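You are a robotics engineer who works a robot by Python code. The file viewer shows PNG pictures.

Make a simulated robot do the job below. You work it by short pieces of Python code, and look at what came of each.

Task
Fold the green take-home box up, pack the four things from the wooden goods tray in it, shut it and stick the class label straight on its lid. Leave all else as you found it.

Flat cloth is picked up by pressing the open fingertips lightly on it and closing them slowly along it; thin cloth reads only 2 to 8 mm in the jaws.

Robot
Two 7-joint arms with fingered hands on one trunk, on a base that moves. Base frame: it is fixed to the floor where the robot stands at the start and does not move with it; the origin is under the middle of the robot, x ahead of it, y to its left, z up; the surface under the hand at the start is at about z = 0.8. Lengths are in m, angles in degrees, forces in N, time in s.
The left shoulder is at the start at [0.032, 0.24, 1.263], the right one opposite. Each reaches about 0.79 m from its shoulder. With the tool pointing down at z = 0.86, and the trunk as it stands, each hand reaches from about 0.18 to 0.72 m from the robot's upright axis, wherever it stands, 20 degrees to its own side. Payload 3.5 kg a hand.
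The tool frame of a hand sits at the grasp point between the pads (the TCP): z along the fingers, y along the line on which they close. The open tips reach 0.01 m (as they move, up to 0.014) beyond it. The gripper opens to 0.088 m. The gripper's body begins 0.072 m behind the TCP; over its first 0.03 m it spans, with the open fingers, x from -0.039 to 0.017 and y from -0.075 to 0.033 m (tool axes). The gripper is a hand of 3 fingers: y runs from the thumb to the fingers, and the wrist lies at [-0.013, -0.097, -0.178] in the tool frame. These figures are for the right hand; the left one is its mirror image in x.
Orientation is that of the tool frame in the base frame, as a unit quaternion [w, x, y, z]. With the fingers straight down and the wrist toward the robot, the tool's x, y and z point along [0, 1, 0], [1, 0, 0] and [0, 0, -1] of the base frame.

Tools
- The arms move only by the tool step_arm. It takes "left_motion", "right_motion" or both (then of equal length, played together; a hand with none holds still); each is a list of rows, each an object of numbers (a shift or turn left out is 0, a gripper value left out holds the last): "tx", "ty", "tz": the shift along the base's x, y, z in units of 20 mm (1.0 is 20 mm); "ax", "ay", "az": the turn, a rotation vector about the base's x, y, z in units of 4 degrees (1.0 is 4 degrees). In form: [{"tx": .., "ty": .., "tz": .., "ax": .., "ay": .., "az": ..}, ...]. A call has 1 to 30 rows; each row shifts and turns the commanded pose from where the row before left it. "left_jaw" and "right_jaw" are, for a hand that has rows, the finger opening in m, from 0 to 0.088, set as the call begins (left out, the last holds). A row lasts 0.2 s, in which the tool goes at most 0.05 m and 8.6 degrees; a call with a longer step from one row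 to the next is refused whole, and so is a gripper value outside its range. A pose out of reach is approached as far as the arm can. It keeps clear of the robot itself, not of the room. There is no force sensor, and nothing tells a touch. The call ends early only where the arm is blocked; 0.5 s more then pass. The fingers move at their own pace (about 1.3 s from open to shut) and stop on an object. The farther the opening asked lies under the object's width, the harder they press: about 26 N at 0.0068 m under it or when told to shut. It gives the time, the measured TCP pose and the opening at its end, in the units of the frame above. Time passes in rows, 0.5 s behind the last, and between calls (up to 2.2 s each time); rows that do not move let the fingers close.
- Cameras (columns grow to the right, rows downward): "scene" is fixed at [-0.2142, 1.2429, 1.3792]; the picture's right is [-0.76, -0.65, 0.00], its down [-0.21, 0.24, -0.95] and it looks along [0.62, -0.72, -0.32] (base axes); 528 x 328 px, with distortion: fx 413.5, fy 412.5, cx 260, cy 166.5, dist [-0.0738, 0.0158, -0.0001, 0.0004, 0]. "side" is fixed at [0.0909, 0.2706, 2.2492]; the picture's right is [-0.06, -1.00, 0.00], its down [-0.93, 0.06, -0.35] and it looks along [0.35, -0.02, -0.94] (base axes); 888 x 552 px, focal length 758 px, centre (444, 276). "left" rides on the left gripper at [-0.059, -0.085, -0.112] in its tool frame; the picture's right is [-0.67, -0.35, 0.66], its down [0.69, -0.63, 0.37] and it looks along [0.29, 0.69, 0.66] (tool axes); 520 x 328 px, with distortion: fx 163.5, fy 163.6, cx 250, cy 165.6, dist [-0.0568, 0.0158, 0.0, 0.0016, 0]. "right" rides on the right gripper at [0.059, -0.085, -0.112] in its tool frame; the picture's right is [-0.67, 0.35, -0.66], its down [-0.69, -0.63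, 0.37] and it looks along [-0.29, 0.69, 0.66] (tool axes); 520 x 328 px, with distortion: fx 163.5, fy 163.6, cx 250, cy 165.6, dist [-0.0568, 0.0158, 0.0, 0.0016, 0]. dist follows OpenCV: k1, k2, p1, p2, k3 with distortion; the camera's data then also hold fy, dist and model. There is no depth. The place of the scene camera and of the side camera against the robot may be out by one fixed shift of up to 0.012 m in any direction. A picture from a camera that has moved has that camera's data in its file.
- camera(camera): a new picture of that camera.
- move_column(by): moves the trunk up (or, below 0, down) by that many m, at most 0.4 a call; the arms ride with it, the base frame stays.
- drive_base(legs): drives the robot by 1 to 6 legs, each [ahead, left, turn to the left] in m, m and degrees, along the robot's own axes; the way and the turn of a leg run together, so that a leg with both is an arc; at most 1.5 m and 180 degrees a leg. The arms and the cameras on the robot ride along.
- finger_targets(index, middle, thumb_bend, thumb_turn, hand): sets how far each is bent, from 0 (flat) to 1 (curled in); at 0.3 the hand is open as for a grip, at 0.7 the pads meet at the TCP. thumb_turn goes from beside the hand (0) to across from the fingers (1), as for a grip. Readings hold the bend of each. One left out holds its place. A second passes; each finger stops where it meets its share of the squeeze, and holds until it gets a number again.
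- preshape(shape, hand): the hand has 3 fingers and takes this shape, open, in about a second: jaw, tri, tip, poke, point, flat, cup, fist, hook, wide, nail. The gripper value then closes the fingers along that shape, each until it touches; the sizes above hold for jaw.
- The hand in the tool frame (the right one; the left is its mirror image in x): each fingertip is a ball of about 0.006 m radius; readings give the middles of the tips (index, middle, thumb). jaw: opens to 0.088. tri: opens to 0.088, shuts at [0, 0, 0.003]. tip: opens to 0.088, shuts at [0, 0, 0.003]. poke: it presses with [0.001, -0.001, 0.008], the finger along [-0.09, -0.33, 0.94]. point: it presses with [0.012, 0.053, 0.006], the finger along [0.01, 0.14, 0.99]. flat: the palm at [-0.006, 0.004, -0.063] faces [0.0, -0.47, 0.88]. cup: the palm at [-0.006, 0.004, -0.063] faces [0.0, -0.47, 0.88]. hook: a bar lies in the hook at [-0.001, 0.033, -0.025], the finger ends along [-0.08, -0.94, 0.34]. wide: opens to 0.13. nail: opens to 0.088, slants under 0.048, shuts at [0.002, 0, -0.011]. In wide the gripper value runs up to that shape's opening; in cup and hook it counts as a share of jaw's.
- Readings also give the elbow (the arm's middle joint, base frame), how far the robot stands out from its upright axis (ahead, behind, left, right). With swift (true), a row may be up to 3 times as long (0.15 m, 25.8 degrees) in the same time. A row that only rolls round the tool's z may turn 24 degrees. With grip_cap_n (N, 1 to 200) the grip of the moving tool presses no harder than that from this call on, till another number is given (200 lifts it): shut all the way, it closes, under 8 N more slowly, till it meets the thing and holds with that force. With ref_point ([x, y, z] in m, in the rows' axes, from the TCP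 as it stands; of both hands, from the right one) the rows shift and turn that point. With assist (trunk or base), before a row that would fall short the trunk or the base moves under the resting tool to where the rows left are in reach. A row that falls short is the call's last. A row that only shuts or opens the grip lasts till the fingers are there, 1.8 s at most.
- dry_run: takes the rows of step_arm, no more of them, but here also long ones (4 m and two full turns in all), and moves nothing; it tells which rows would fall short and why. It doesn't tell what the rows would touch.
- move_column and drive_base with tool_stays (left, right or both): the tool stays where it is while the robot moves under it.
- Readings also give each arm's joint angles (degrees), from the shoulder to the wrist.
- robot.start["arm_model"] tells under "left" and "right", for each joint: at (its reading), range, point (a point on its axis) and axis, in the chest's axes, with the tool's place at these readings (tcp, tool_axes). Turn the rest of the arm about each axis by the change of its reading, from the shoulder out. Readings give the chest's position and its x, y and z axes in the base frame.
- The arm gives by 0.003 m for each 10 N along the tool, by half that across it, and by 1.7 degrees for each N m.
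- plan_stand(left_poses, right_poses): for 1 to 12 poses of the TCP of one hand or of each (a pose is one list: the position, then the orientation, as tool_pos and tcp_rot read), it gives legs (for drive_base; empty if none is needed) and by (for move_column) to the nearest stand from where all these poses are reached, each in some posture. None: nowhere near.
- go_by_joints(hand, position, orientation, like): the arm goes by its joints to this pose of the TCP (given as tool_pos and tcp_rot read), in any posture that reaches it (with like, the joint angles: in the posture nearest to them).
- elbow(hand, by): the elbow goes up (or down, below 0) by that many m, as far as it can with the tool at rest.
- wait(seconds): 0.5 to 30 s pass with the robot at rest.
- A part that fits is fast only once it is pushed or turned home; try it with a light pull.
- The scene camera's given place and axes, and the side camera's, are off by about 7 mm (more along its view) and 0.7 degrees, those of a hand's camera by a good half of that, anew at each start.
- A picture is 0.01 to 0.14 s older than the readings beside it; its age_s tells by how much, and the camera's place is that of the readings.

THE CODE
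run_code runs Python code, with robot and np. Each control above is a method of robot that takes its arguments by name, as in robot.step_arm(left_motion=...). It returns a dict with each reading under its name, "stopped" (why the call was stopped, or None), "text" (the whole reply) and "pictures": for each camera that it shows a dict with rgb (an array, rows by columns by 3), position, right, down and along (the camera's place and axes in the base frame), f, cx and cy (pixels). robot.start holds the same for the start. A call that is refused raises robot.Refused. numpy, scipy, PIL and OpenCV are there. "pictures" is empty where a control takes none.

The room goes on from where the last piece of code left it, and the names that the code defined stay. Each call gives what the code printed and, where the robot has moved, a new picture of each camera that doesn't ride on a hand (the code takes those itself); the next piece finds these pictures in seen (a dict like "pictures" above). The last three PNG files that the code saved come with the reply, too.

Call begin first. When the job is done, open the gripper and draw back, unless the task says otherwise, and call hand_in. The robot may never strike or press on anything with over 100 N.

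Request:
begin()

```text
The code runs in /workdir/runs/start0.
time: 0.0
left_tool_pos: [0.4253, 0.1956, 1.0725]
left_tcp_rot: [-0.001, 0.707, 0.707, 0.0]
left_opening: 0.0875
left_shape: jaw
left_bend: [0.3, 0.3, 0.3, 0.97]
left_fingertips: [[-0.0046, 0.0496, 0.0012], [0.0086, 0.0498, 0.003], [0.0006, -0.0503, 0.0005]]
left_joint angles: [29.8, -11.4, 8.6, 131.3, 57.4, -161.7, 62.4]
left_elbow: [0.1803, 0.1726, 1.0078]
right_tool_pos: [0.5222, -0.1432, 1.0877]
right_tcp_rot: [-0.001, 0.707, 0.707, -0.001]
right_opening: 0.0875
right_shape: jaw
right_bend: [0.3, 0.3, 0.3, 0.97]
right_fingertips: [[0.0047, 0.0494, 0.0015], [-0.0097, 0.05, 0.003], [-0.0004, -0.0496, 0.001]]
right_joint angles: [43.0, -2.4, 1.7, 107.2, 47.7, -140.7, 62.4]
right_elbow: [0.2443, -0.2016, 1.0464]
trunk travel left (down, up): [-0.336, 0.118]
robot x, y, heading: [0.002, 0.0004, 0.1]
stands out: [0.585, 0.23, 0.311, 0.307]
chest position: [-0.0155, -0.0003, 1.2605]
chest axes: [[0.9992, 0.0, -0.0411], [0.0, 1.0, 0.0], [0.0411, 0.0, 0.9992]]
at 0 s; pictures: scene, side
```

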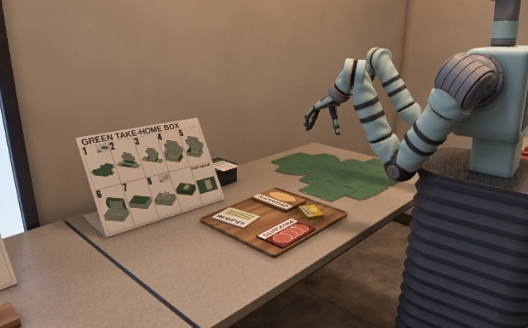

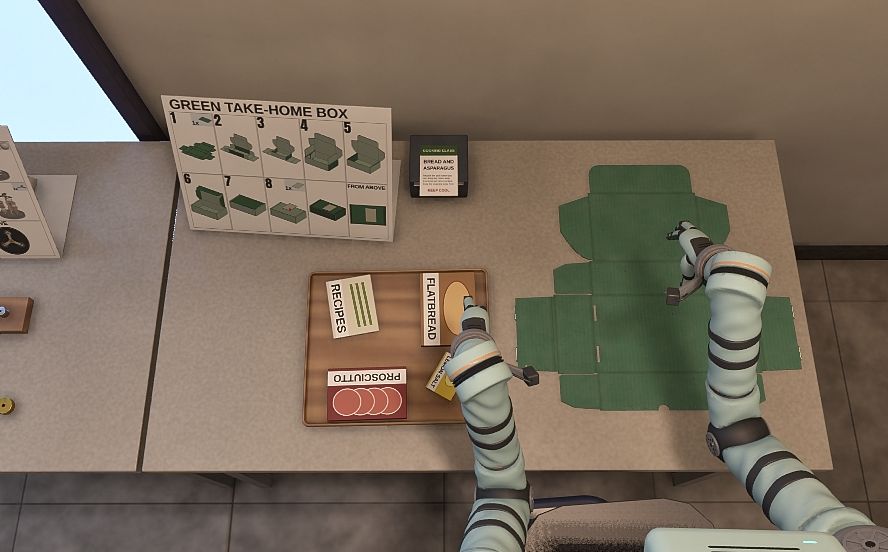

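```python
import cv2, json
from PIL import Image
print(robot.start.keys())
print(robot.start['arm_model'])
def save(name, arr): Image.fromarray(arr).save(name)
def crop(arr, x0,y0,x1,y1, s=4):
    return cv2.resize(arr[y0:y1,x0:x1], None, fx=s, fy=s, interpolation=cv2.INTER_CUBIC)
P=robot.start['pictures']
for k,v in P.items():
    print(k,{a:b for a,b in v.items() if a!='rgb'})
save('a.png', crop(P['side']['rgb'],150,85,480,250,4))
save('b.png', crop(P['side']['rgb'],490,150,830,430,4))
l=robot.camera(camera='left'); r=robot.camera(camera='right')
print(l['text'])
save('c.png', cv2.resize(np.vstack([l['pictures']['left']['rgb'], r['pictures']['right']['rgb']]),None,fx=2,fy=2,interpolation=cv2.INTER_CUBIC))
```

```text
dict_keys(['stopped', 'text', 'time', 'left_tool_pos', 'left_tcp_rot', 'left_opening', 'left_shape', 'left_bend', 'left_fingertips', 'left_joint angles', 'left_elbow', 'right_tool_pos', 'right_tcp_rot', 'right_opening', 'right_shape', 'right_bend', 'right_fingertips', 'right_joint angles', 'right_elbow', 'trunk travel left (down, up)', 'robot x, y, heading', 'stands out', 'chest position', 'chest axes', 'pictures', 'arm_model'])
{'left': {'at': [29.77, -11.37, 8.55, 131.26, 57.38, -161.71, 62.35], 'range': [[-66.0, 170.0], [-23.0, 147.0], [-147.0, 147.0], [2.0, 144.0], [-164.0, 164.0], [-164.0, 164.0], [-172.0, 172.0]], 'point': [[0.0371, 0.173, 0.0011], [0.047, 0.2396, 0.0037], [0.0866, 0.2187, -0.0748], [0.2047, 0.1699, -0.2449], [0.2662, 0.1786, -0.1718], [0.3405, 0.208, 0.0054], [0.3754, 0.208, -0.0371]], 'axis': [[0.0007, -0.9553, -0.2955], [0.867, -0.1467, 0.4762], [-0.438, 0.2314, 0.8687], [-0.1061, -0.9729, 0.2056], [-0.3823, -0.151, -0.9116], [-0.9102, -0.4018, -0.1004], [-0.6348, 0.0, 0.7727]], 'slides': [False, False, False, False, False, False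, False], 'tcp': [0.4447, 0.1953, -0.1682], 'tool_axes': [[0.0, 1.0, 0.0001], [0.9991, 0.0, 0.0419], [0.0419, 0.0001, -0.9991]]}, 'right': {'at': [43.02, -2.38, 1.66, 107.17, 47.66, -140.66, 62.43], 'range': [[-66.0, 170.0], [-23.0, 147.0], [-147.0, 147.0], [2.0, 144.0], [-164.0, 164.0], [-164.0, 164.0], [-172.0, 172.0]], 'point': [[0.0371, -0.173, 0.0011], [0.0507, -0.2388, 0.0063], [0.1089, -0.2283, -0.062], [0.2661, -0.1988, -0.2024], [0.337, -0.1821, -0.1401], [0.4367, -0.1566, 0.0249], [0.4716, -0.1566, -0.0176]], 'axis': [[-0.0007, -0.9553, 0.2955], [-0.7297, -0.2016, -0.6534], [0.6446, 0.1164, -0.7557], [0.2072, -0.978, 0.0261], [0.5129, 0.1313, 0.8484], [0.9106, -0.4007, 0.1011], [0.635, -0.0001, -0.7725]], 'slides': [False, False, False, False, False, False, False], 'tcp': [0.541, -0.1439, -0.1487], 'tool_axes': [[0.0, 1.0, -0.0001], [0.9991, 0.0, 0.0422], [0.0422, -0.0001, -0.9991]]}}
scene {'position': array([-0.2142,  1.2429,  1.3792]), 'right': array([-0.758 , -0.6522,  0.    ]), 'down': array([-0.2061,  0.2396, -0.9487]), 'along': array([ 0.6188, -0.7192, -0.316 ]), 'f': 413.5, 'cx': 260.0, 'cy': 166.5, 'fy': 412.5, 'dist': array([-0.0738,  0.0158, -0.0001,  0.0004,  0.    ]), 'model': 'radial', 'age_s': 0.099}
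right {'position': array([ 0.4367, -0.0847,  1.2006]), 'right': array([ 0.349 , -0.6697,  0.6555]), 'down': array([-0.63  , -0.6856, -0.3649]), 'along': array([ 0.6938, -0.2856, -0.6611]), 'f': 163.5, 'cx': 250.0, 'cy': 165.6, 'fy': 163.6, 'dist': array([-0.0568,  0.0158,  0.    ,  0.0016,  0.    ]), 'model': 'radial', 'age_s': 0.028}
left {'position': array([0.3386, 0.1362, 1.1858]), 'right': array([-0.3511, -0.6694, -0.6547]), 'down': array([-0.6294,  0.6864, -0.3643]), 'along': array([ 0.6933,  0.2842, -0.6623]), 'f': 163.5, 'cx': 250.0, 'cy': 165.6, 'fy': 163.6, 'dist': array([-0.0568,  0.0158,  0.    ,  0.0016,  0.    ]), 'model': 'radial', 'age_s': 0.03}
side {'position': array([0.0909, 0.2706, 2.2492]), 'right': array([-0.062 , -0.9981,  0.    ]), 'down': array([-0.9333,  0.058 , -0.3543]), 'along': array([ 0.3536, -0.022 , -0.9351]), 'f': 758.3, 'cx': 444.0, 'cy': 276.0, 'age_s': 0.108}
taken
at 0 s; pictures: a.png, b.png, c.png
```

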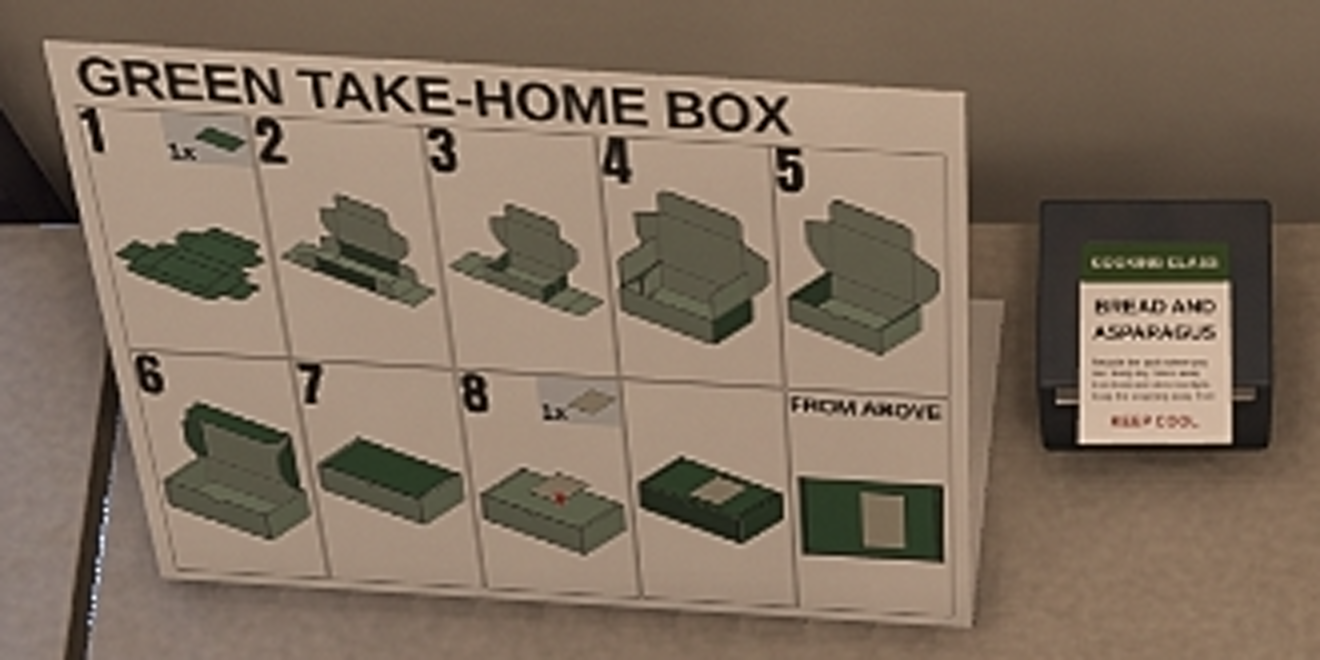

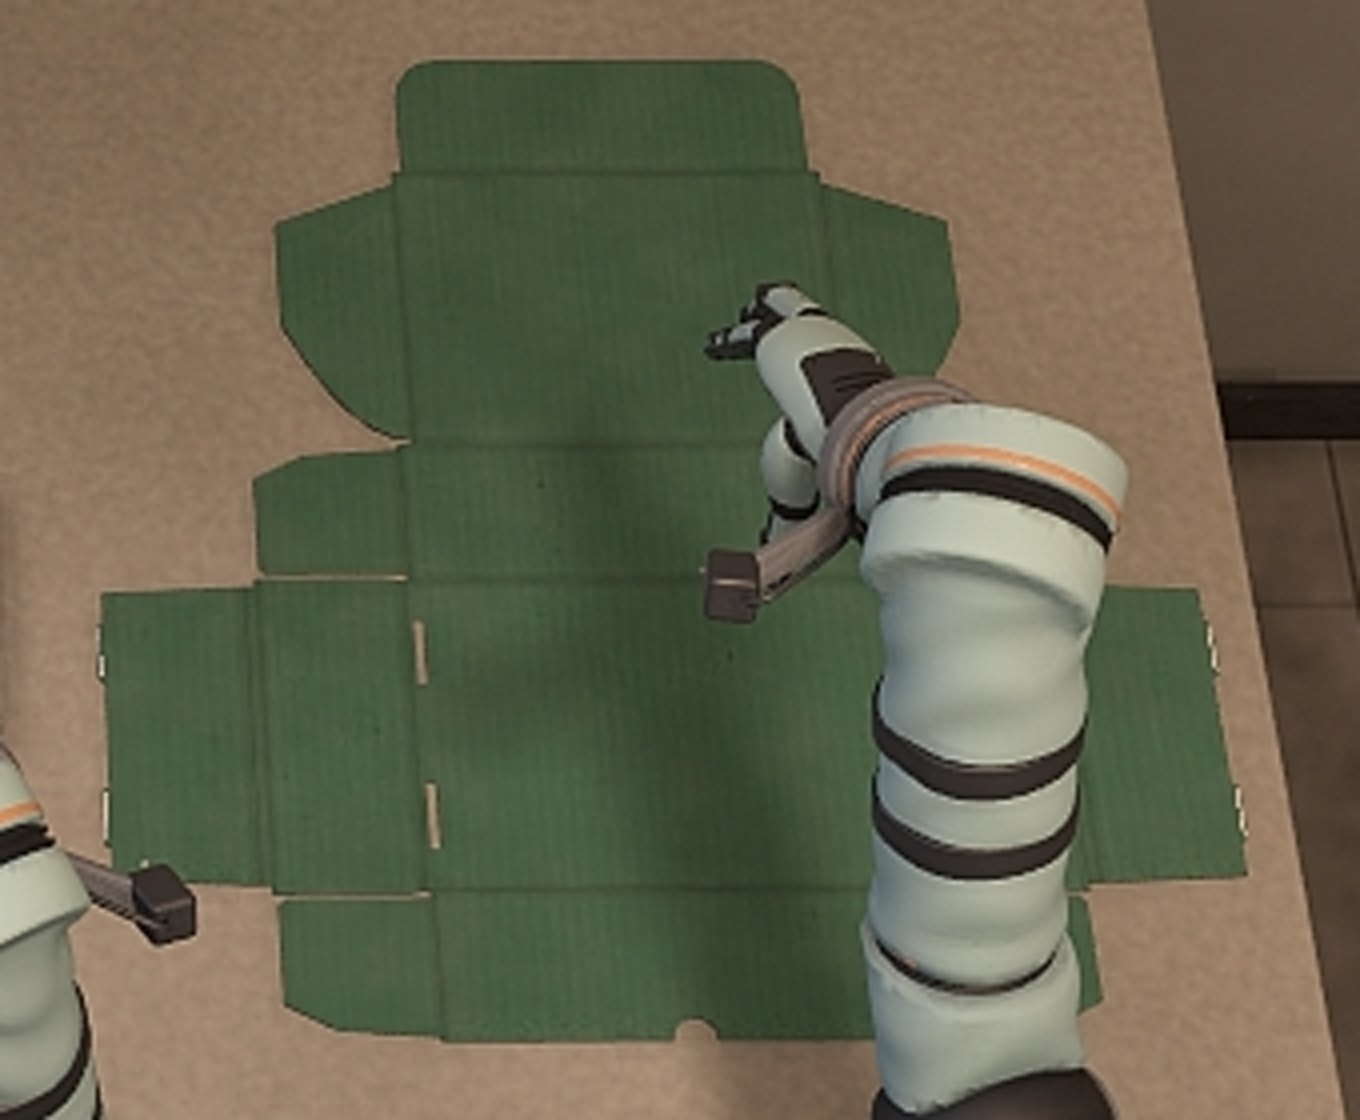

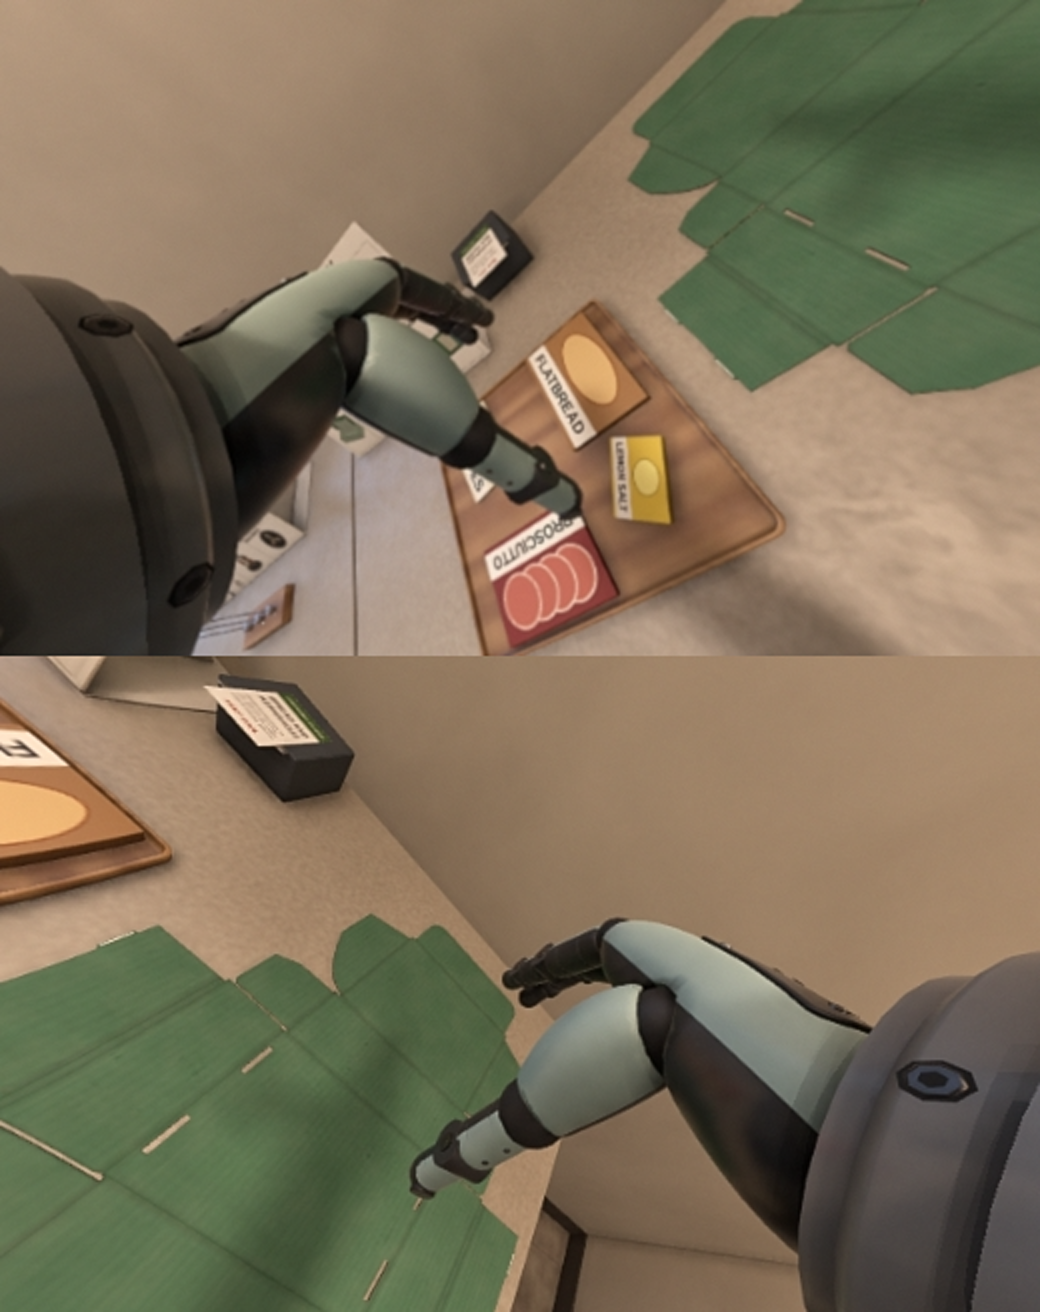

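```python
from scipy.spatial.transform import Rotation as Rot
np.set_printoptions(precision=4, suppress=True, linewidth=160)
def Kd(c):
    K=np.array([[c['f'],0,c['cx']],[0,c.get('fy',c['f']),c['cy']],[0,0,1.]])
    d=np.array(c.get('dist',np.zeros(5)),float)
    return K,d
def camR(c): return np.array([c['right'],c['down'],c['along']],float)
def ray(c,u,v):
    K,d=Kd(c)
    p=cv2.undistortPointsIter(np.array([[[u,v]]],float),K,d,None,None,(cv2.TERM_CRITERIA_COUNT,50,0))[0,0]
    r=camR(c).T@np.array([p[0],p[1],1.]); return r/np.linalg.norm(r)
def onz(c,u,v,z=0.8):
    r=ray(c,u,v); o=np.array(c['position']); return o+r*(z-o[2])/r[2]
def proj(c,X):
    X=np.atleast_2d(np.array(X,float)); K,d=Kd(c)
    Y=(X-np.array(c['position']))@camR(c).T
    p,_=cv2.projectPoints(Y,np.zeros(3),np.zeros(3),K,d); return p[:,0,:]
def tri(obs):
    A=np.zeros((3,3)); b=np.zeros(3)
    for c,u,v in obs:
        r=ray(c,u,v); M=np.eye(3)-np.outer(r,r); A+=M; b+=M@np.array(c['position'])
    X=np.linalg.solve(A,b)
    return X,[np.round(proj(c,X)[0]-[u,v],1) for c,u,v in obs]
def ortho(c,x0,x1,y0,y1,z=0.8,s=2000,grid=0.05):
    # picture: up = +x, right = -y
    H=int((x1-x0)*s); W=int((y1-y0)*s)
    xs=x1-(np.arange(H)+.5)/s; ys=y1-(np.arange(W)+.5)/s
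    X,Y=np.meshgrid(xs,ys,indexing='ij')
    pts=np.stack([X.ravel(),Y.ravel(),np.full(X.size,z)],1)
    Yc=(pts-np.array(c['position']))@camR(c).T
    K,d=Kd(c)
    a=Yc[:,0]/Yc[:,2]; b=Yc[:,1]/Yc[:,2]; r2=a*a+b*b
    k=1+d[0]*r2+d[1]*r2*r2+d[4]*r2**3
    ad=a*k+2*d[2]*a*b+d[3]*(r2+2*a*a); bd=b*k+d[2]*(r2+2*b*b)+2*d[3]*a*b
    u=K[0,0]*ad+K[0,2]; v=K[1,1]*bd+K[1,2]
    u[Yc[:,2]<0.01]=-100
    im=cv2.remap(c['rgb'],u.reshape(H,W).astype(np.float32),v.reshape(H,W).astype(np.float32),cv2.INTER_CUBIC)
    if grid:
        for x in np.arange(np.ceil(x0/grid)*grid,x1,grid):
            r=int((x1-x)*s); cv2.line(im,(0,r),(12,r),(255,255,0),1); cv2.putText(im,'%.2f'%x,(14,r+4),0,0.45,(255,255,0),1)
            for y in np.arange(np.ceil(y0/grid)*grid,y1,grid):
                cc=int((y1-y)*s); cv2.drawMarker(im,(cc,r),(255,255,0),0,7,1)
        for y in np.arange(np.ceil(y0/grid)*grid,y1,grid):
            cc=int((y1-y)*s); cv2.putText(im,'%.2f'%y,(cc-18,14),0,0.45,(255,255,0),1)
    return im
S0=P['side']; SC0=P['scene']
save('a.png', ortho(S0,0.2,0.9,-0.55,0.2,s=1600))
save('b.png', ortho(S0,0.2,1.0,0.1,0.85,s=1600))
save('c.png', crop(SC0['rgb'],60,100,420,270,4))
```

```text
at 0 s; pictures: a.png, b.png, c.png
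```

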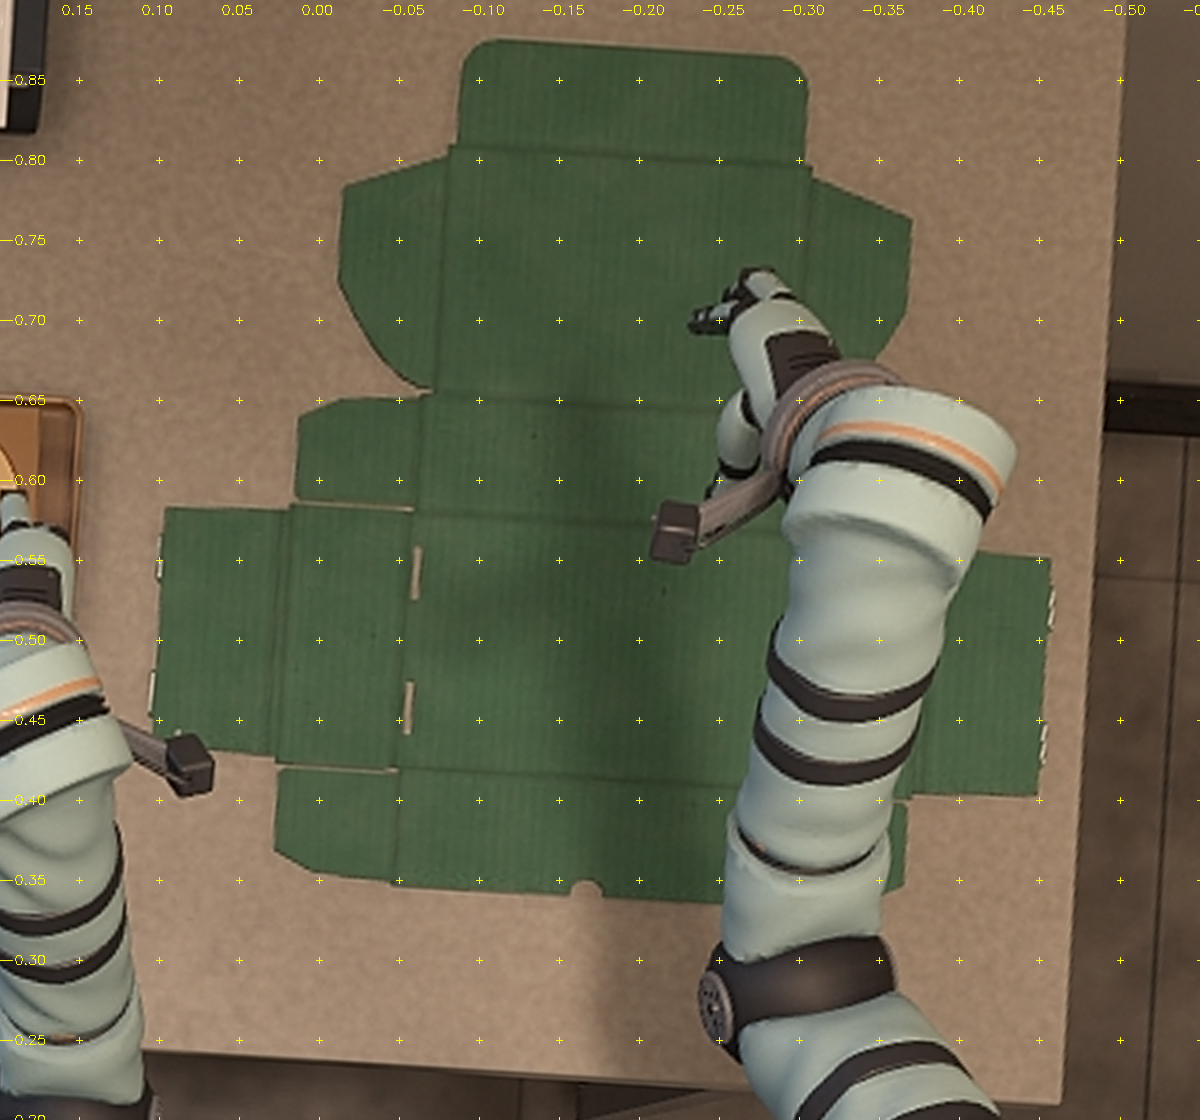

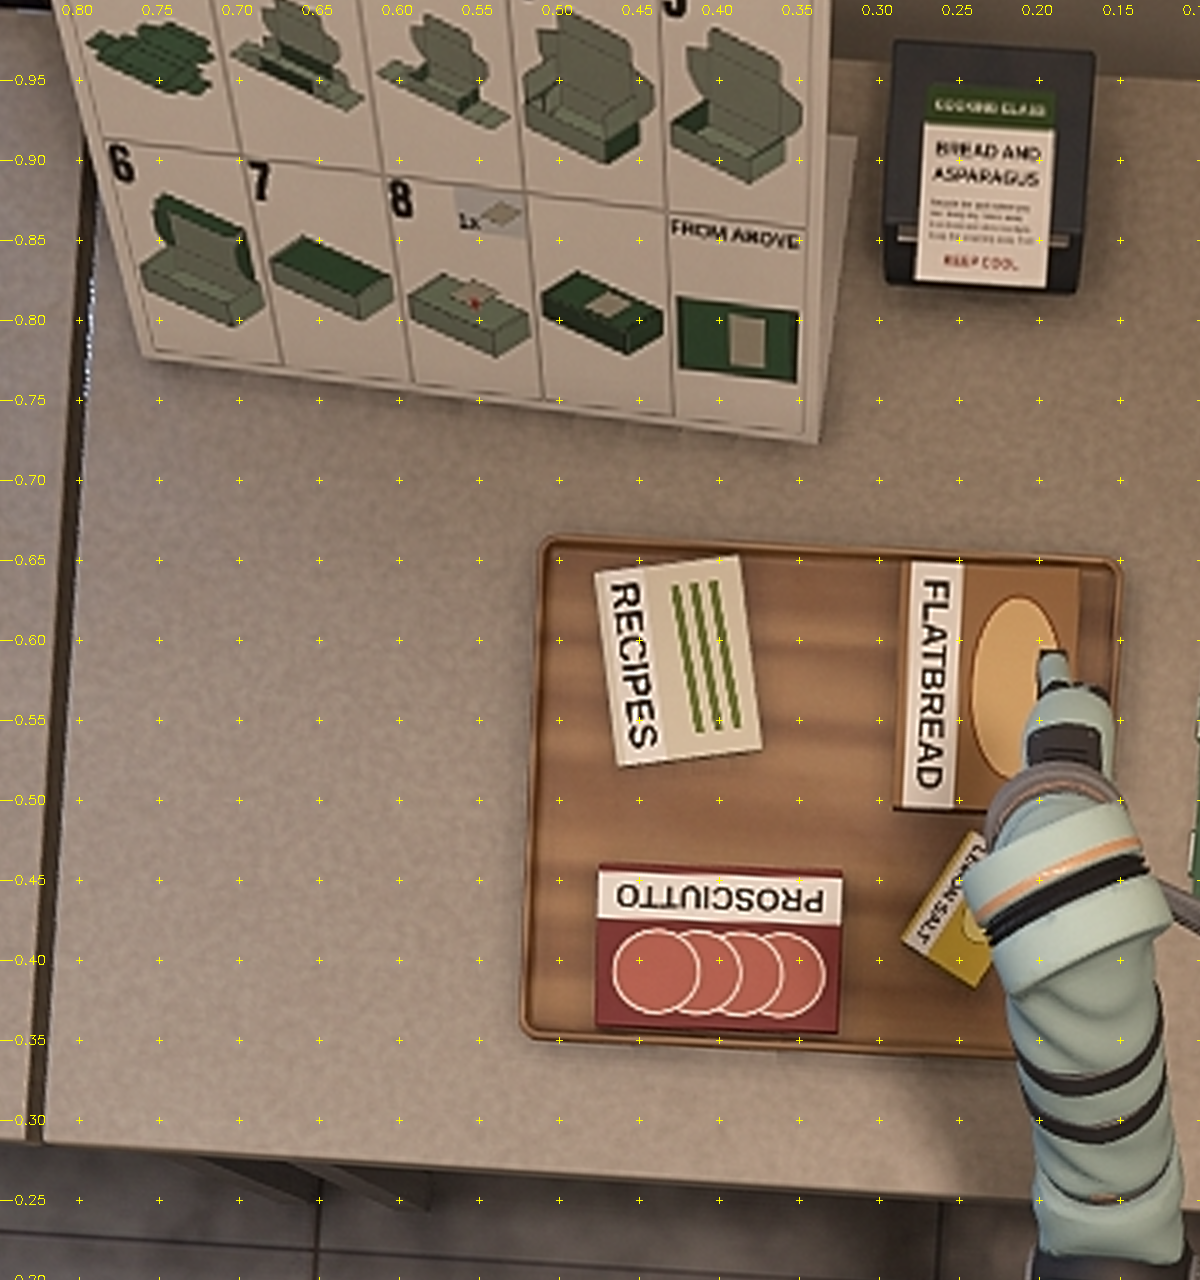

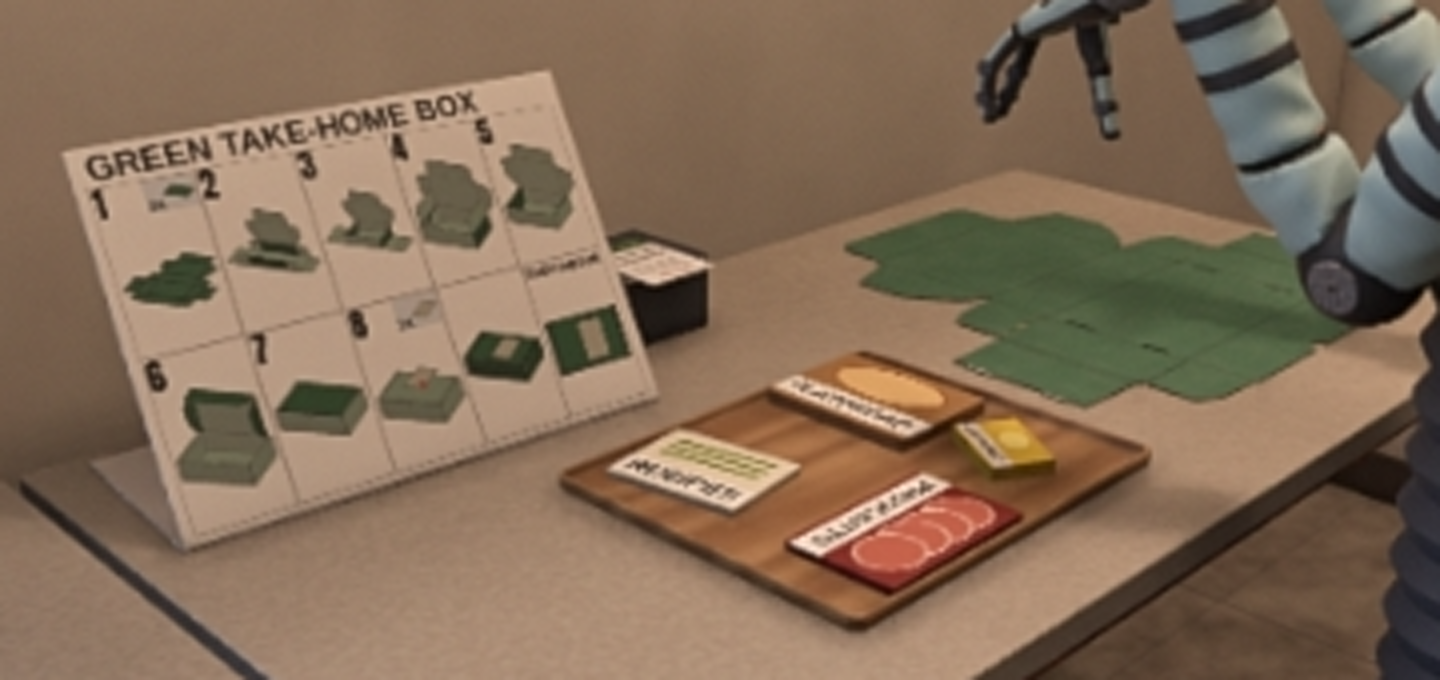

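```python
def q2R(q): return Rot.from_quat([q[1],q[2],q[3],q[0]]).as_matrix()
def R2q(R):
    q=Rot.from_matrix(R).as_quat(); return [float(q[3]),float(q[0]),float(q[1]),float(q[2])]
def rv(ax,deg):
    ax=np.array({'x':[1,0,0],'y':[0,1,0],'z':[0,0,1]}[ax] if isinstance(ax,str) else ax,float)
    return Rot.from_rotvec(ax/np.linalg.norm(ax)*np.radians(deg)).as_matrix()
RD=np.array([[0,1,0],[1,0,0],[0,0,-1.]])
class St: pass
st=St(); st.last=robot.start; st.cmd={}
def meas(h): return np.array(st.last[h+'_tool_pos']), q2R(st.last[h+'_tcp_rot'])
def sync(h=None):
    for k in ([h] if h else ['left','right']): st.cmd[k]=meas(k)
sync()
def upd(r):
    if 'left_tool_pos' in r: st.last=r
    if r.get('stopped'): print('STOPPED:',r['stopped'])
    return r
def rows_from(p,R,poses):
    out=[]
    for p2,R2 in poses:
        d=(np.array(p2)-p)/0.02; a=np.degrees(Rot.from_matrix(R2@R.T).as_rotvec())/4
        out.append(dict(tx=float(d[0]),ty=float(d[1]),tz=float(d[2]),ax=float(a[0]),ay=float(a[1]),az=float(a[2])))
        p,R=np.array(p2),R2
    return out
def interp(a,b,n):
    w=Rot.from_matrix(b[1]@a[1].T).as_rotvec()
    return [(a[0]+(np.array(b[0])-a[0])*t, Rot.from_rotvec(w*t).as_matrix()@a[1]) for t in np.arange(1,n+1)/n]
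def nsteps(a,b,v,w):
    return max(1,int(np.ceil(np.linalg.norm(np.array(b[0])-a[0])/v-1e-6)),int(np.ceil(np.degrees(Rot.from_matrix(b[1]@a[1].T).magnitude())/w-1e-6)))
def play(left=None,right=None,**kw):
    seqs={k:v for k,v in (('left',left),('right',right)) if v is not None}
    n=max(len(v) for v in seqs.values())
    for k in seqs: seqs[k]=list(seqs[k])+[seqs[k][-1]]*(n-len(seqs[k]))
    for i in range(0,n,30):
        args=dict(kw) if i==0 else {a:b for a,b in kw.items() if a in('assist','swift')}
        for k,v in seqs.items(): args[k+'_motion']=rows_from(*st.cmd[k],v[i:i+30])
        r=upd(robot.step_arm(**args))
        for k,v in seqs.items(): st.cmd[k]=(np.array(v[i:i+30][-1][0]),v[i:i+30][-1][1])
        if r.get('stopped'):
            for k in seqs: sync(k)
            return r
    return r
def tgt(h,t):
    if t is None: return None
    if isinstance(t,tuple): return (np.array(t[0],float) if t[0] is not None else st.cmd[h][0], t[1] if t[1] is not None else st.cmd[h][1])
    return (np.array(t,float),st.cmd[h][1])
def move(left=None,right=None,v=0.03,w=7,**kw):
    T={k:tgt(k,t) for k,t in (('left',left),('right',right)) if t is not None}
    n=max(nsteps(st.cmd[k],T[k],v,w) for k in T)
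    return play(**{k:interp(st.cmd[k],T[k],n) for k in T},**kw)
def rel(h,d,v=0.02,**kw): return move(**{h:st.cmd[h][0]+np.array(d,float)},v=v,**kw)
def err(h):
    p,R=meas(h); c=st.cmd[h]
    return np.round((p-c[0])*1000,1), np.round(np.degrees(Rot.from_matrix(R@c[1].T).as_rotvec()),1)
def status():
    for h in('left','right'):
        print(h,np.array(st.last[h+'_tool_pos']),'err',*err(h),'open',st.last[h+'_opening'],'q',st.last[h+'_joint angles'],'elb',st.last[h+'_elbow'])
def cam(n): return robot.camera(camera=n)['pictures'][n]
def dry(h,poses):
    r=robot.dry_run(**{h+'_motion':rows_from(*st.cmd[h],poses)}); return r['text']
def up2(a,s=2): return cv2.resize(a,None,fx=s,fy=s,interpolation=cv2.INTER_CUBIC)
Rl=rv('y',-20)@rv('z',10)@RD
print(dry('left',[(np.array([0.58,0.55,1.08]),Rl)]))
r=move(left=([0.58,0.55,1.08],Rl)); print(r['text']); status()
c=cam('left'); save('a.png',up2(c['rgb'],2.5))
```

```text
every row is in reach
left fingertips at the last pose, as now bent (base frame): [[0.625, 0.553, 1.097], [0.624, 0.567, 1.095], [0.532, 0.541, 1.064]]
time: 3.7
left_tool_pos: [0.578, 0.5513, 1.0811]
left_tcp_rot: [0.133, 0.633, 0.755, 0.109]
left_opening: 0.0875
left_shape: jaw
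left_bend: [0.3, 0.3, 0.3, 0.97]
left_fingertips: [[-0.0046, 0.0496, 0.0012], [0.0086, 0.0498, 0.003], [0.0006, -0.0503, 0.0005]]
left_joint angles: [33.6, 38.3, 29.9, 76.4, 58.2, -81.1, 9.3]
left_elbow: [0.1969, 0.419, 1.088]
right_tool_pos: [0.5218, -0.1432, 1.0875]
right_tcp_rot: [0.0, 0.707, 0.707, -0.001]
right_opening: 0.0876
right_shape: jaw
right_bend: [0.3, 0.3, 0.3, 0.97]
right_fingertips: [[0.0047, 0.0494, 0.0015], [-0.0097, 0.05, 0.003], [-0.0004, -0.0496, 0.001]]
right_joint angles: [42.9, -2.3, 1.7, 107.2, 47.7, -140.6, 62.4]
right_elbow: [0.2443, -0.2016, 1.0464]
left joints allow a turn about the tool's z of: [60.0, -130.0]
trunk travel left (down, up): [-0.336, 0.118]
robot x, y, heading: [0.002, 0.0004, 0.1]
stands out: [0.634, 0.23, 0.598, 0.305]
chest position: [-0.0162, 0.0018, 1.2618]
chest axes: [[0.9992, 0.0, -0.0411], [0.0, 1.0, -0.0015], [0.0411, 0.0015, 0.9992]]
left [0.578  0.5513 1.0811] err [-2.   1.3  1.1] [-0.2  0.2  0. ] open 0.0875 q [33.6, 38.3, 29.9, 76.4, 58.2, -81.1, 9.3] elb [0.1969, 0.419, 1.088]
right [ 0.5218 -0.1432  1.0875] err [-0.4  0.  -0.2] [-0.1 -0.1  0. ] open 0.0876 q [42.9, -2.3, 1.7, 107.2, 47.7, -140.6, 62.4] elb [0.2443, -0.2016, 1.0464]
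at 4 s; pictures: scene, side, a.png
```

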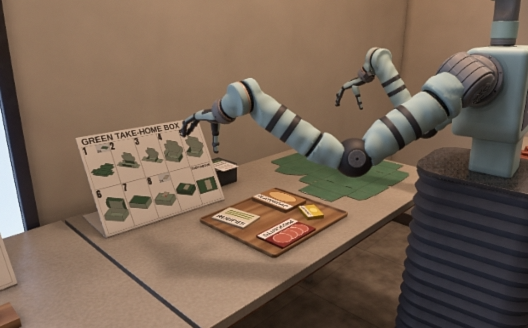

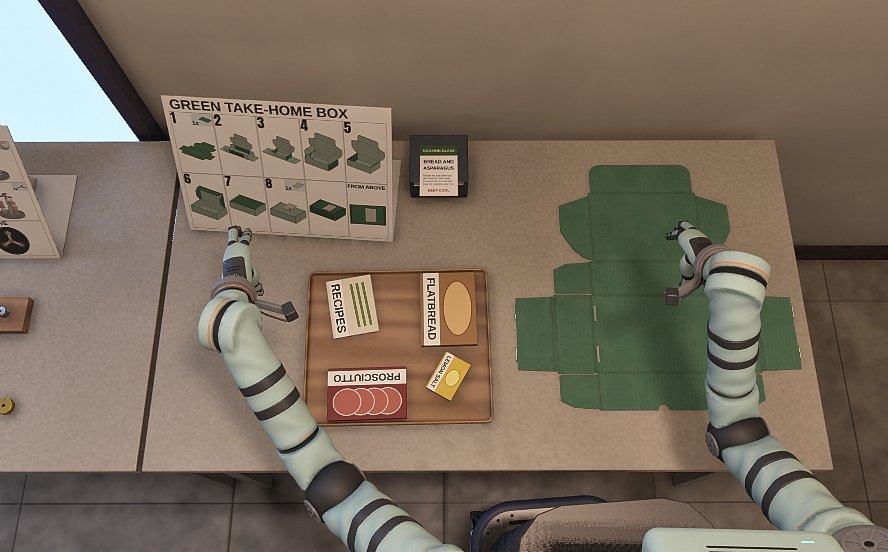

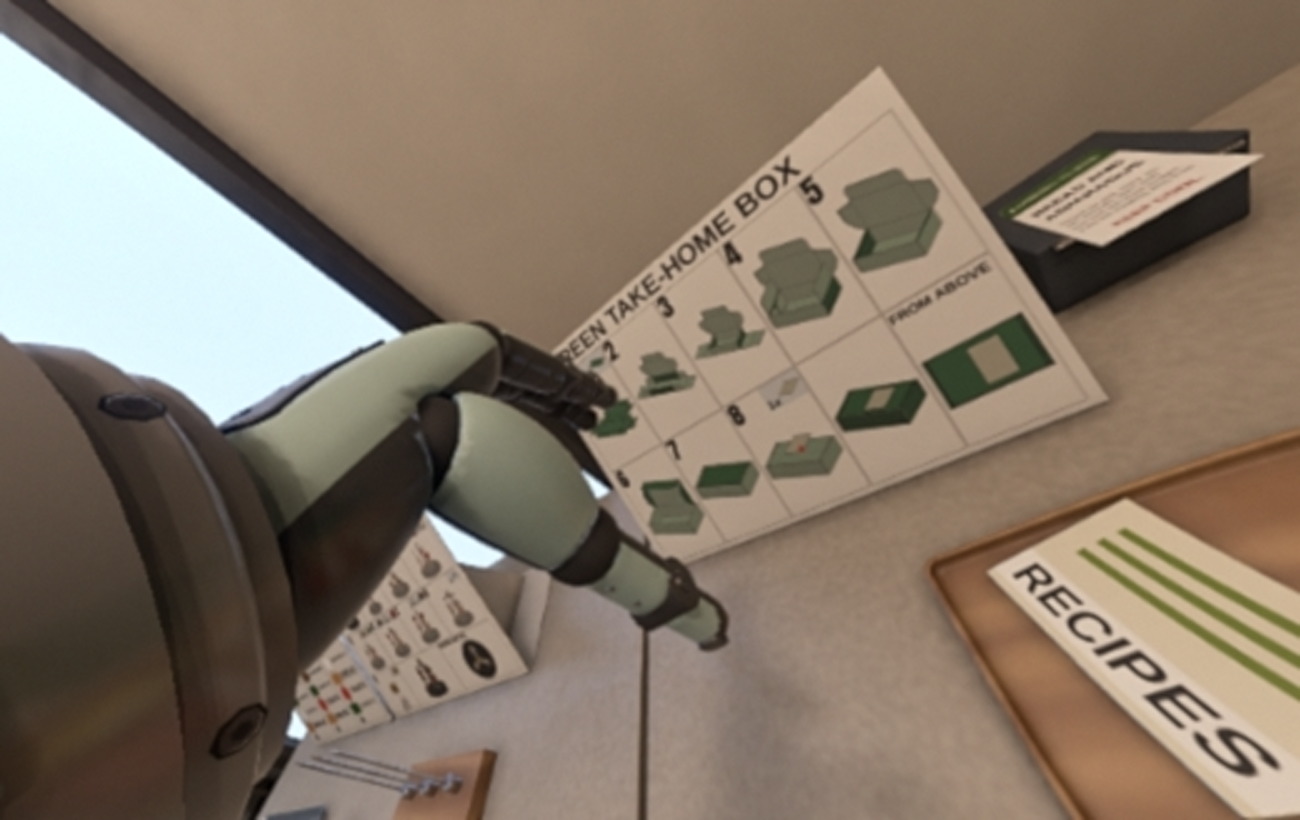

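```python
LC_card=c
Rl=rv('z',-20)@RD
r=move(left=([0.45,0.42,1.02],RD)); LC_tray1=cam('left')
r=move(left=([0.40,0.25,1.02],RD)); LC_tray2=cam('left')
r=move(left=([0.42,0.16,1.00],rv('z',-45)@RD), right=([0.48,-0.10,1.04],RD)); status()
c=cam('left'); save('a.png',up2(c['rgb'],2))
```

```text
left [0.4177 0.1613 1.0018] err [-2.3  1.3  1.8] [ 0.1  0.1 -0.1] open 0.0875 q [20.9, 19.5, -5.9, 121.4, 82.1, -121.5, 29.4] elb [0.1529, 0.3266, 1.0009]
right [ 0.479  -0.1003  1.0429] err [-1.  -0.3  2.9] [0.  0.2 0. ] open 0.0876 q [34.8, 4.2, -15.8, 113.3, 51.3, -138.0, 77.6] elb [0.2126, -0.2336, 1.0212]
at 10 s; pictures: scene, side, a.png
```

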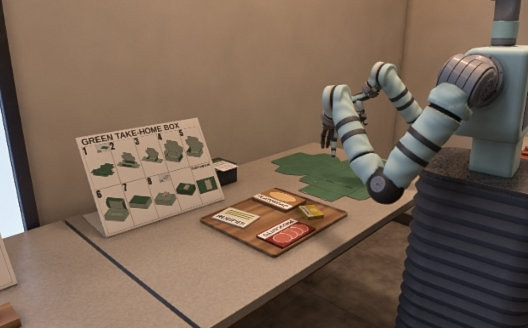

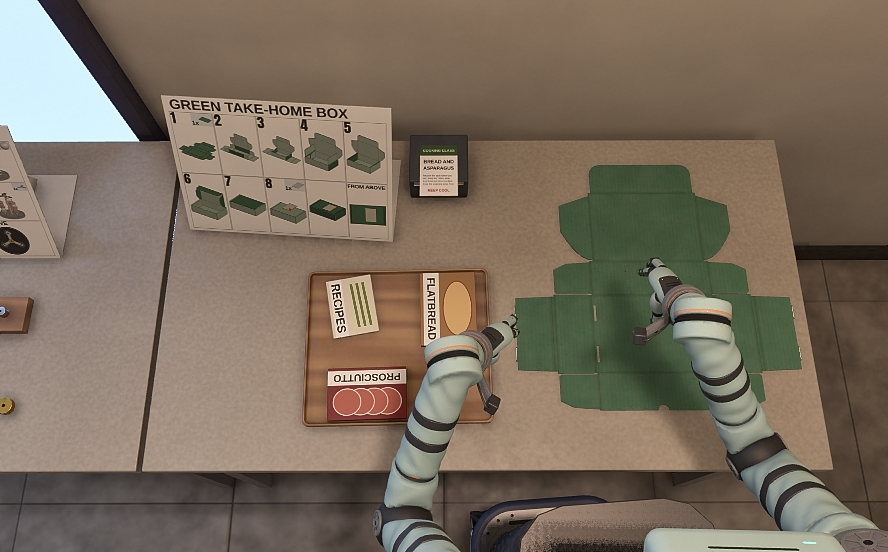

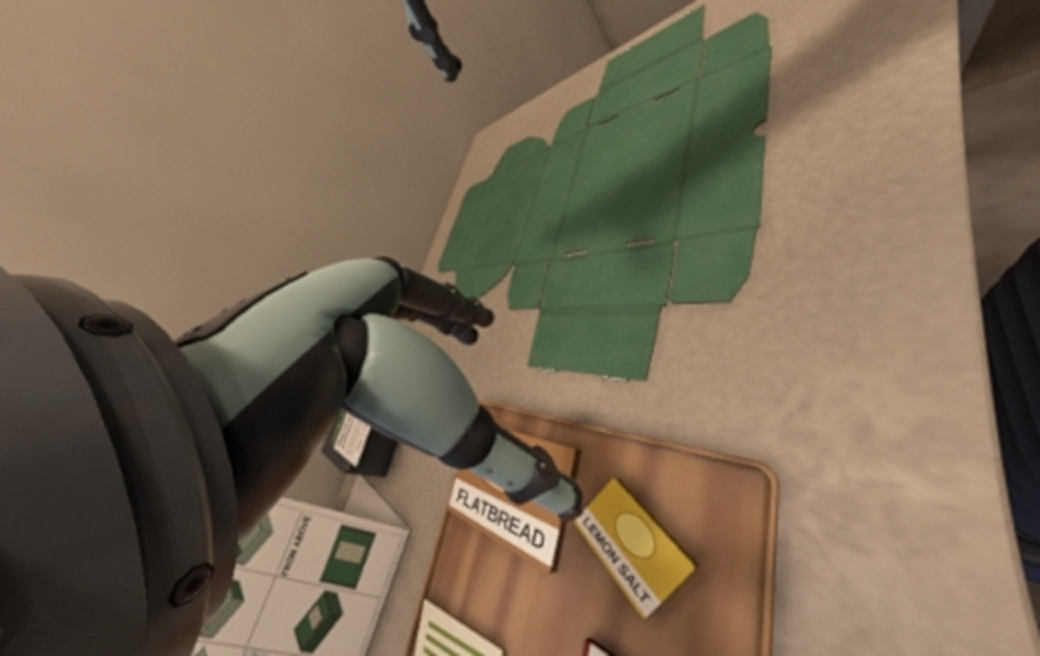

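```python
LC_b1=c
upd(robot.wait(seconds=1)); status()
r=move(left=([0.47,0.20,0.96],rv('z',-40)@RD), right=([0.43,0.0,0.92],RD)); upd(robot.wait(seconds=0.5)); status()
def virt(c,center,up=(0,0,1),f=900,W=420,H=420):
    o=np.array(c['position']); z=np.array(center,float)-o; z/=np.linalg.norm(z)
    x=np.cross(z,np.array(up,float)); x/=np.linalg.norm(x); y=np.cross(z,x)
    V=np.array([x,y,z]); K,d=Kd(c)
    Kn=np.array([[f,0,W/2],[0,f,H/2],[0,0,1.]])
    m1,m2=cv2.initUndistortRectifyMap(K,d,V@camR(c).T,Kn,(W,H),cv2.CV_32FC1)
    return dict(rgb=cv2.remap(c['rgb'],m1,m2,cv2.INTER_CUBIC),position=o,right=x,down=y,along=z,f=f,cx=W/2,cy=H/2)
ims=[]
def shot(lbl):
    c=cam('left'); v=virt(c,[0.42,0,0.96],f=420); im=v['rgb'].copy(); cv2.putText(im,lbl,(5,20),0,0.6,(255,255,0),2); ims.append(im)
    print(lbl,st.last['right_opening'],st.last['right_bend'],st.last['right_fingertips'])
def jaw(h,w,**kw): return play(**{h:[st.cmd[h]]},**{h+'_jaw':w},**kw)
def shape(h,s): return upd(robot.preshape(shape=s,hand=h))
shot('jaw')
jaw('right',0.0); shot('jaw shut')
shape('right','nail'); shot('nail')
jaw('right',0.045); shot('nail 45')
jaw('right',0.02); shot('nail 20')
jaw('right',0.0); shot('nail 0')
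for s in ['flat','point','poke','hook','wide','fist']:
    shape('right',s); shot(s)
save('a.png',np.vstack([np.hstack(ims[i:i+4]) for i in (0,4,8)]))
```

```text
left [0.4177 0.1613 1.0019] err [-2.3  1.3  1.9] [ 0.1  0.1 -0.1] open 0.0875 q [20.9, 19.5, -5.9, 121.4, 82.1, -121.5, 29.4] elb [0.1529, 0.3266, 1.0009]
right [ 0.479  -0.1005  1.0428] err [-1.  -0.5  2.8] [0.  0.2 0. ] open 0.0876 q [34.8, 4.2, -15.8, 113.3, 51.3, -138.0, 77.6] elb [0.2126, -0.2336, 1.0212]
left [0.4673 0.201  0.9601] err [-2.7  1.   0.1] [ 0.1  0.  -0.1] open 0.0875 q [21.3, 18.2, -0.9, 108.2, 73.3, -110.3, 14.9] elb [0.1526, 0.3226, 0.9993]
right [0.4294 0.0005 0.9227] err [-0.6  0.5  2.7] [0.  0.2 0. ] open 0.0876 q [34.1, 11.1, -48.3, 104.0, 38.7, -115.9, 96.9] elb [0.2086, -0.2599, 1.016]
jaw 0.0876 [0.3, 0.3, 0.3, 0.97] [[0.0047, 0.0494, 0.0015], [-0.0097, 0.05, 0.003], [-0.0004, -0.0496, 0.001]]
jaw shut 0.0 [0.7, 0.71, 0.7, 1.0] [[0.0049, 0.0029, 0.005], [-0.009, 0.0023, 0.0037], [0.0007, -0.0057, 0.0032]]
nail 0.0797 [0.34, 0.93, 0.33, 0.98] [[0.0022, 0.0431, 0.0039], [-0.0077, -0.0044, -0.0393], [0.0002, -0.0442, 0.003]]
nail 45 0.0444 [0.57, 0.93, 0.38, 1.0] [[0.0009, 0.0279, -0.0108], [-0.0065, -0.0035, -0.0385], [0.0003, -0.0288, -0.0122]]
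nail 20 0.0191 [0.72, 0.93, 0.5, 1.0] [[0.0015, 0.0151, -0.0108], [-0.0066, -0.0034, -0.0399], [0.001, -0.0149, -0.0119]]
nail 0 0.0 [0.76, 0.93, 0.55, 1.0] [[0.0025, 0.0038, -0.01], [-0.0066, -0.0034, -0.0399], [0.0023, -0.0059, -0.0111]]
flat 0.0806 [0.07, 0.04, 0.34, 0.22] [[0.0081, 0.0759, -0.0161], [-0.0088, 0.084, -0.0108], [0.0379, 0.0441, -0.0385]]
point 0.0 [0.28, 0.97, 0.98, 0.6] [[0.0119, 0.0543, -0.0014], [-0.008, -0.0061, -0.0453], [0.0145, 0.0293, -0.0235]]
poke 0.0 [0.67, 0.89, 1.0, 0.93] [[0.0006, 0.0042, 0.0042], [-0.0081, -0.0037, -0.0339], [0.0104, 0.0008, -0.0326]]
hook 0.0398 [0.59, 0.51, 0.73, 0.16] [[0.0069, 0.028, -0.0145], [-0.0086, 0.032, -0.0079], [0.0408, 0.0407, -0.035]]
wide 0.1078 [0.14, 0.19, 0.0, 0.78] [[0.0049, 0.0698, -0.0121], [-0.0085, 0.0662, -0.009], [0.0059, -0.0654, -0.0072]]
fist 0.0002 [0.97, 0.96, 0.89, 0.63] [[0.0033, -0.005, -0.0446], [-0.0077, -0.007, -0.0432], [0.0184, 0.017, -0.0161]]
at 31 s; pictures: scene, side, a.png
```

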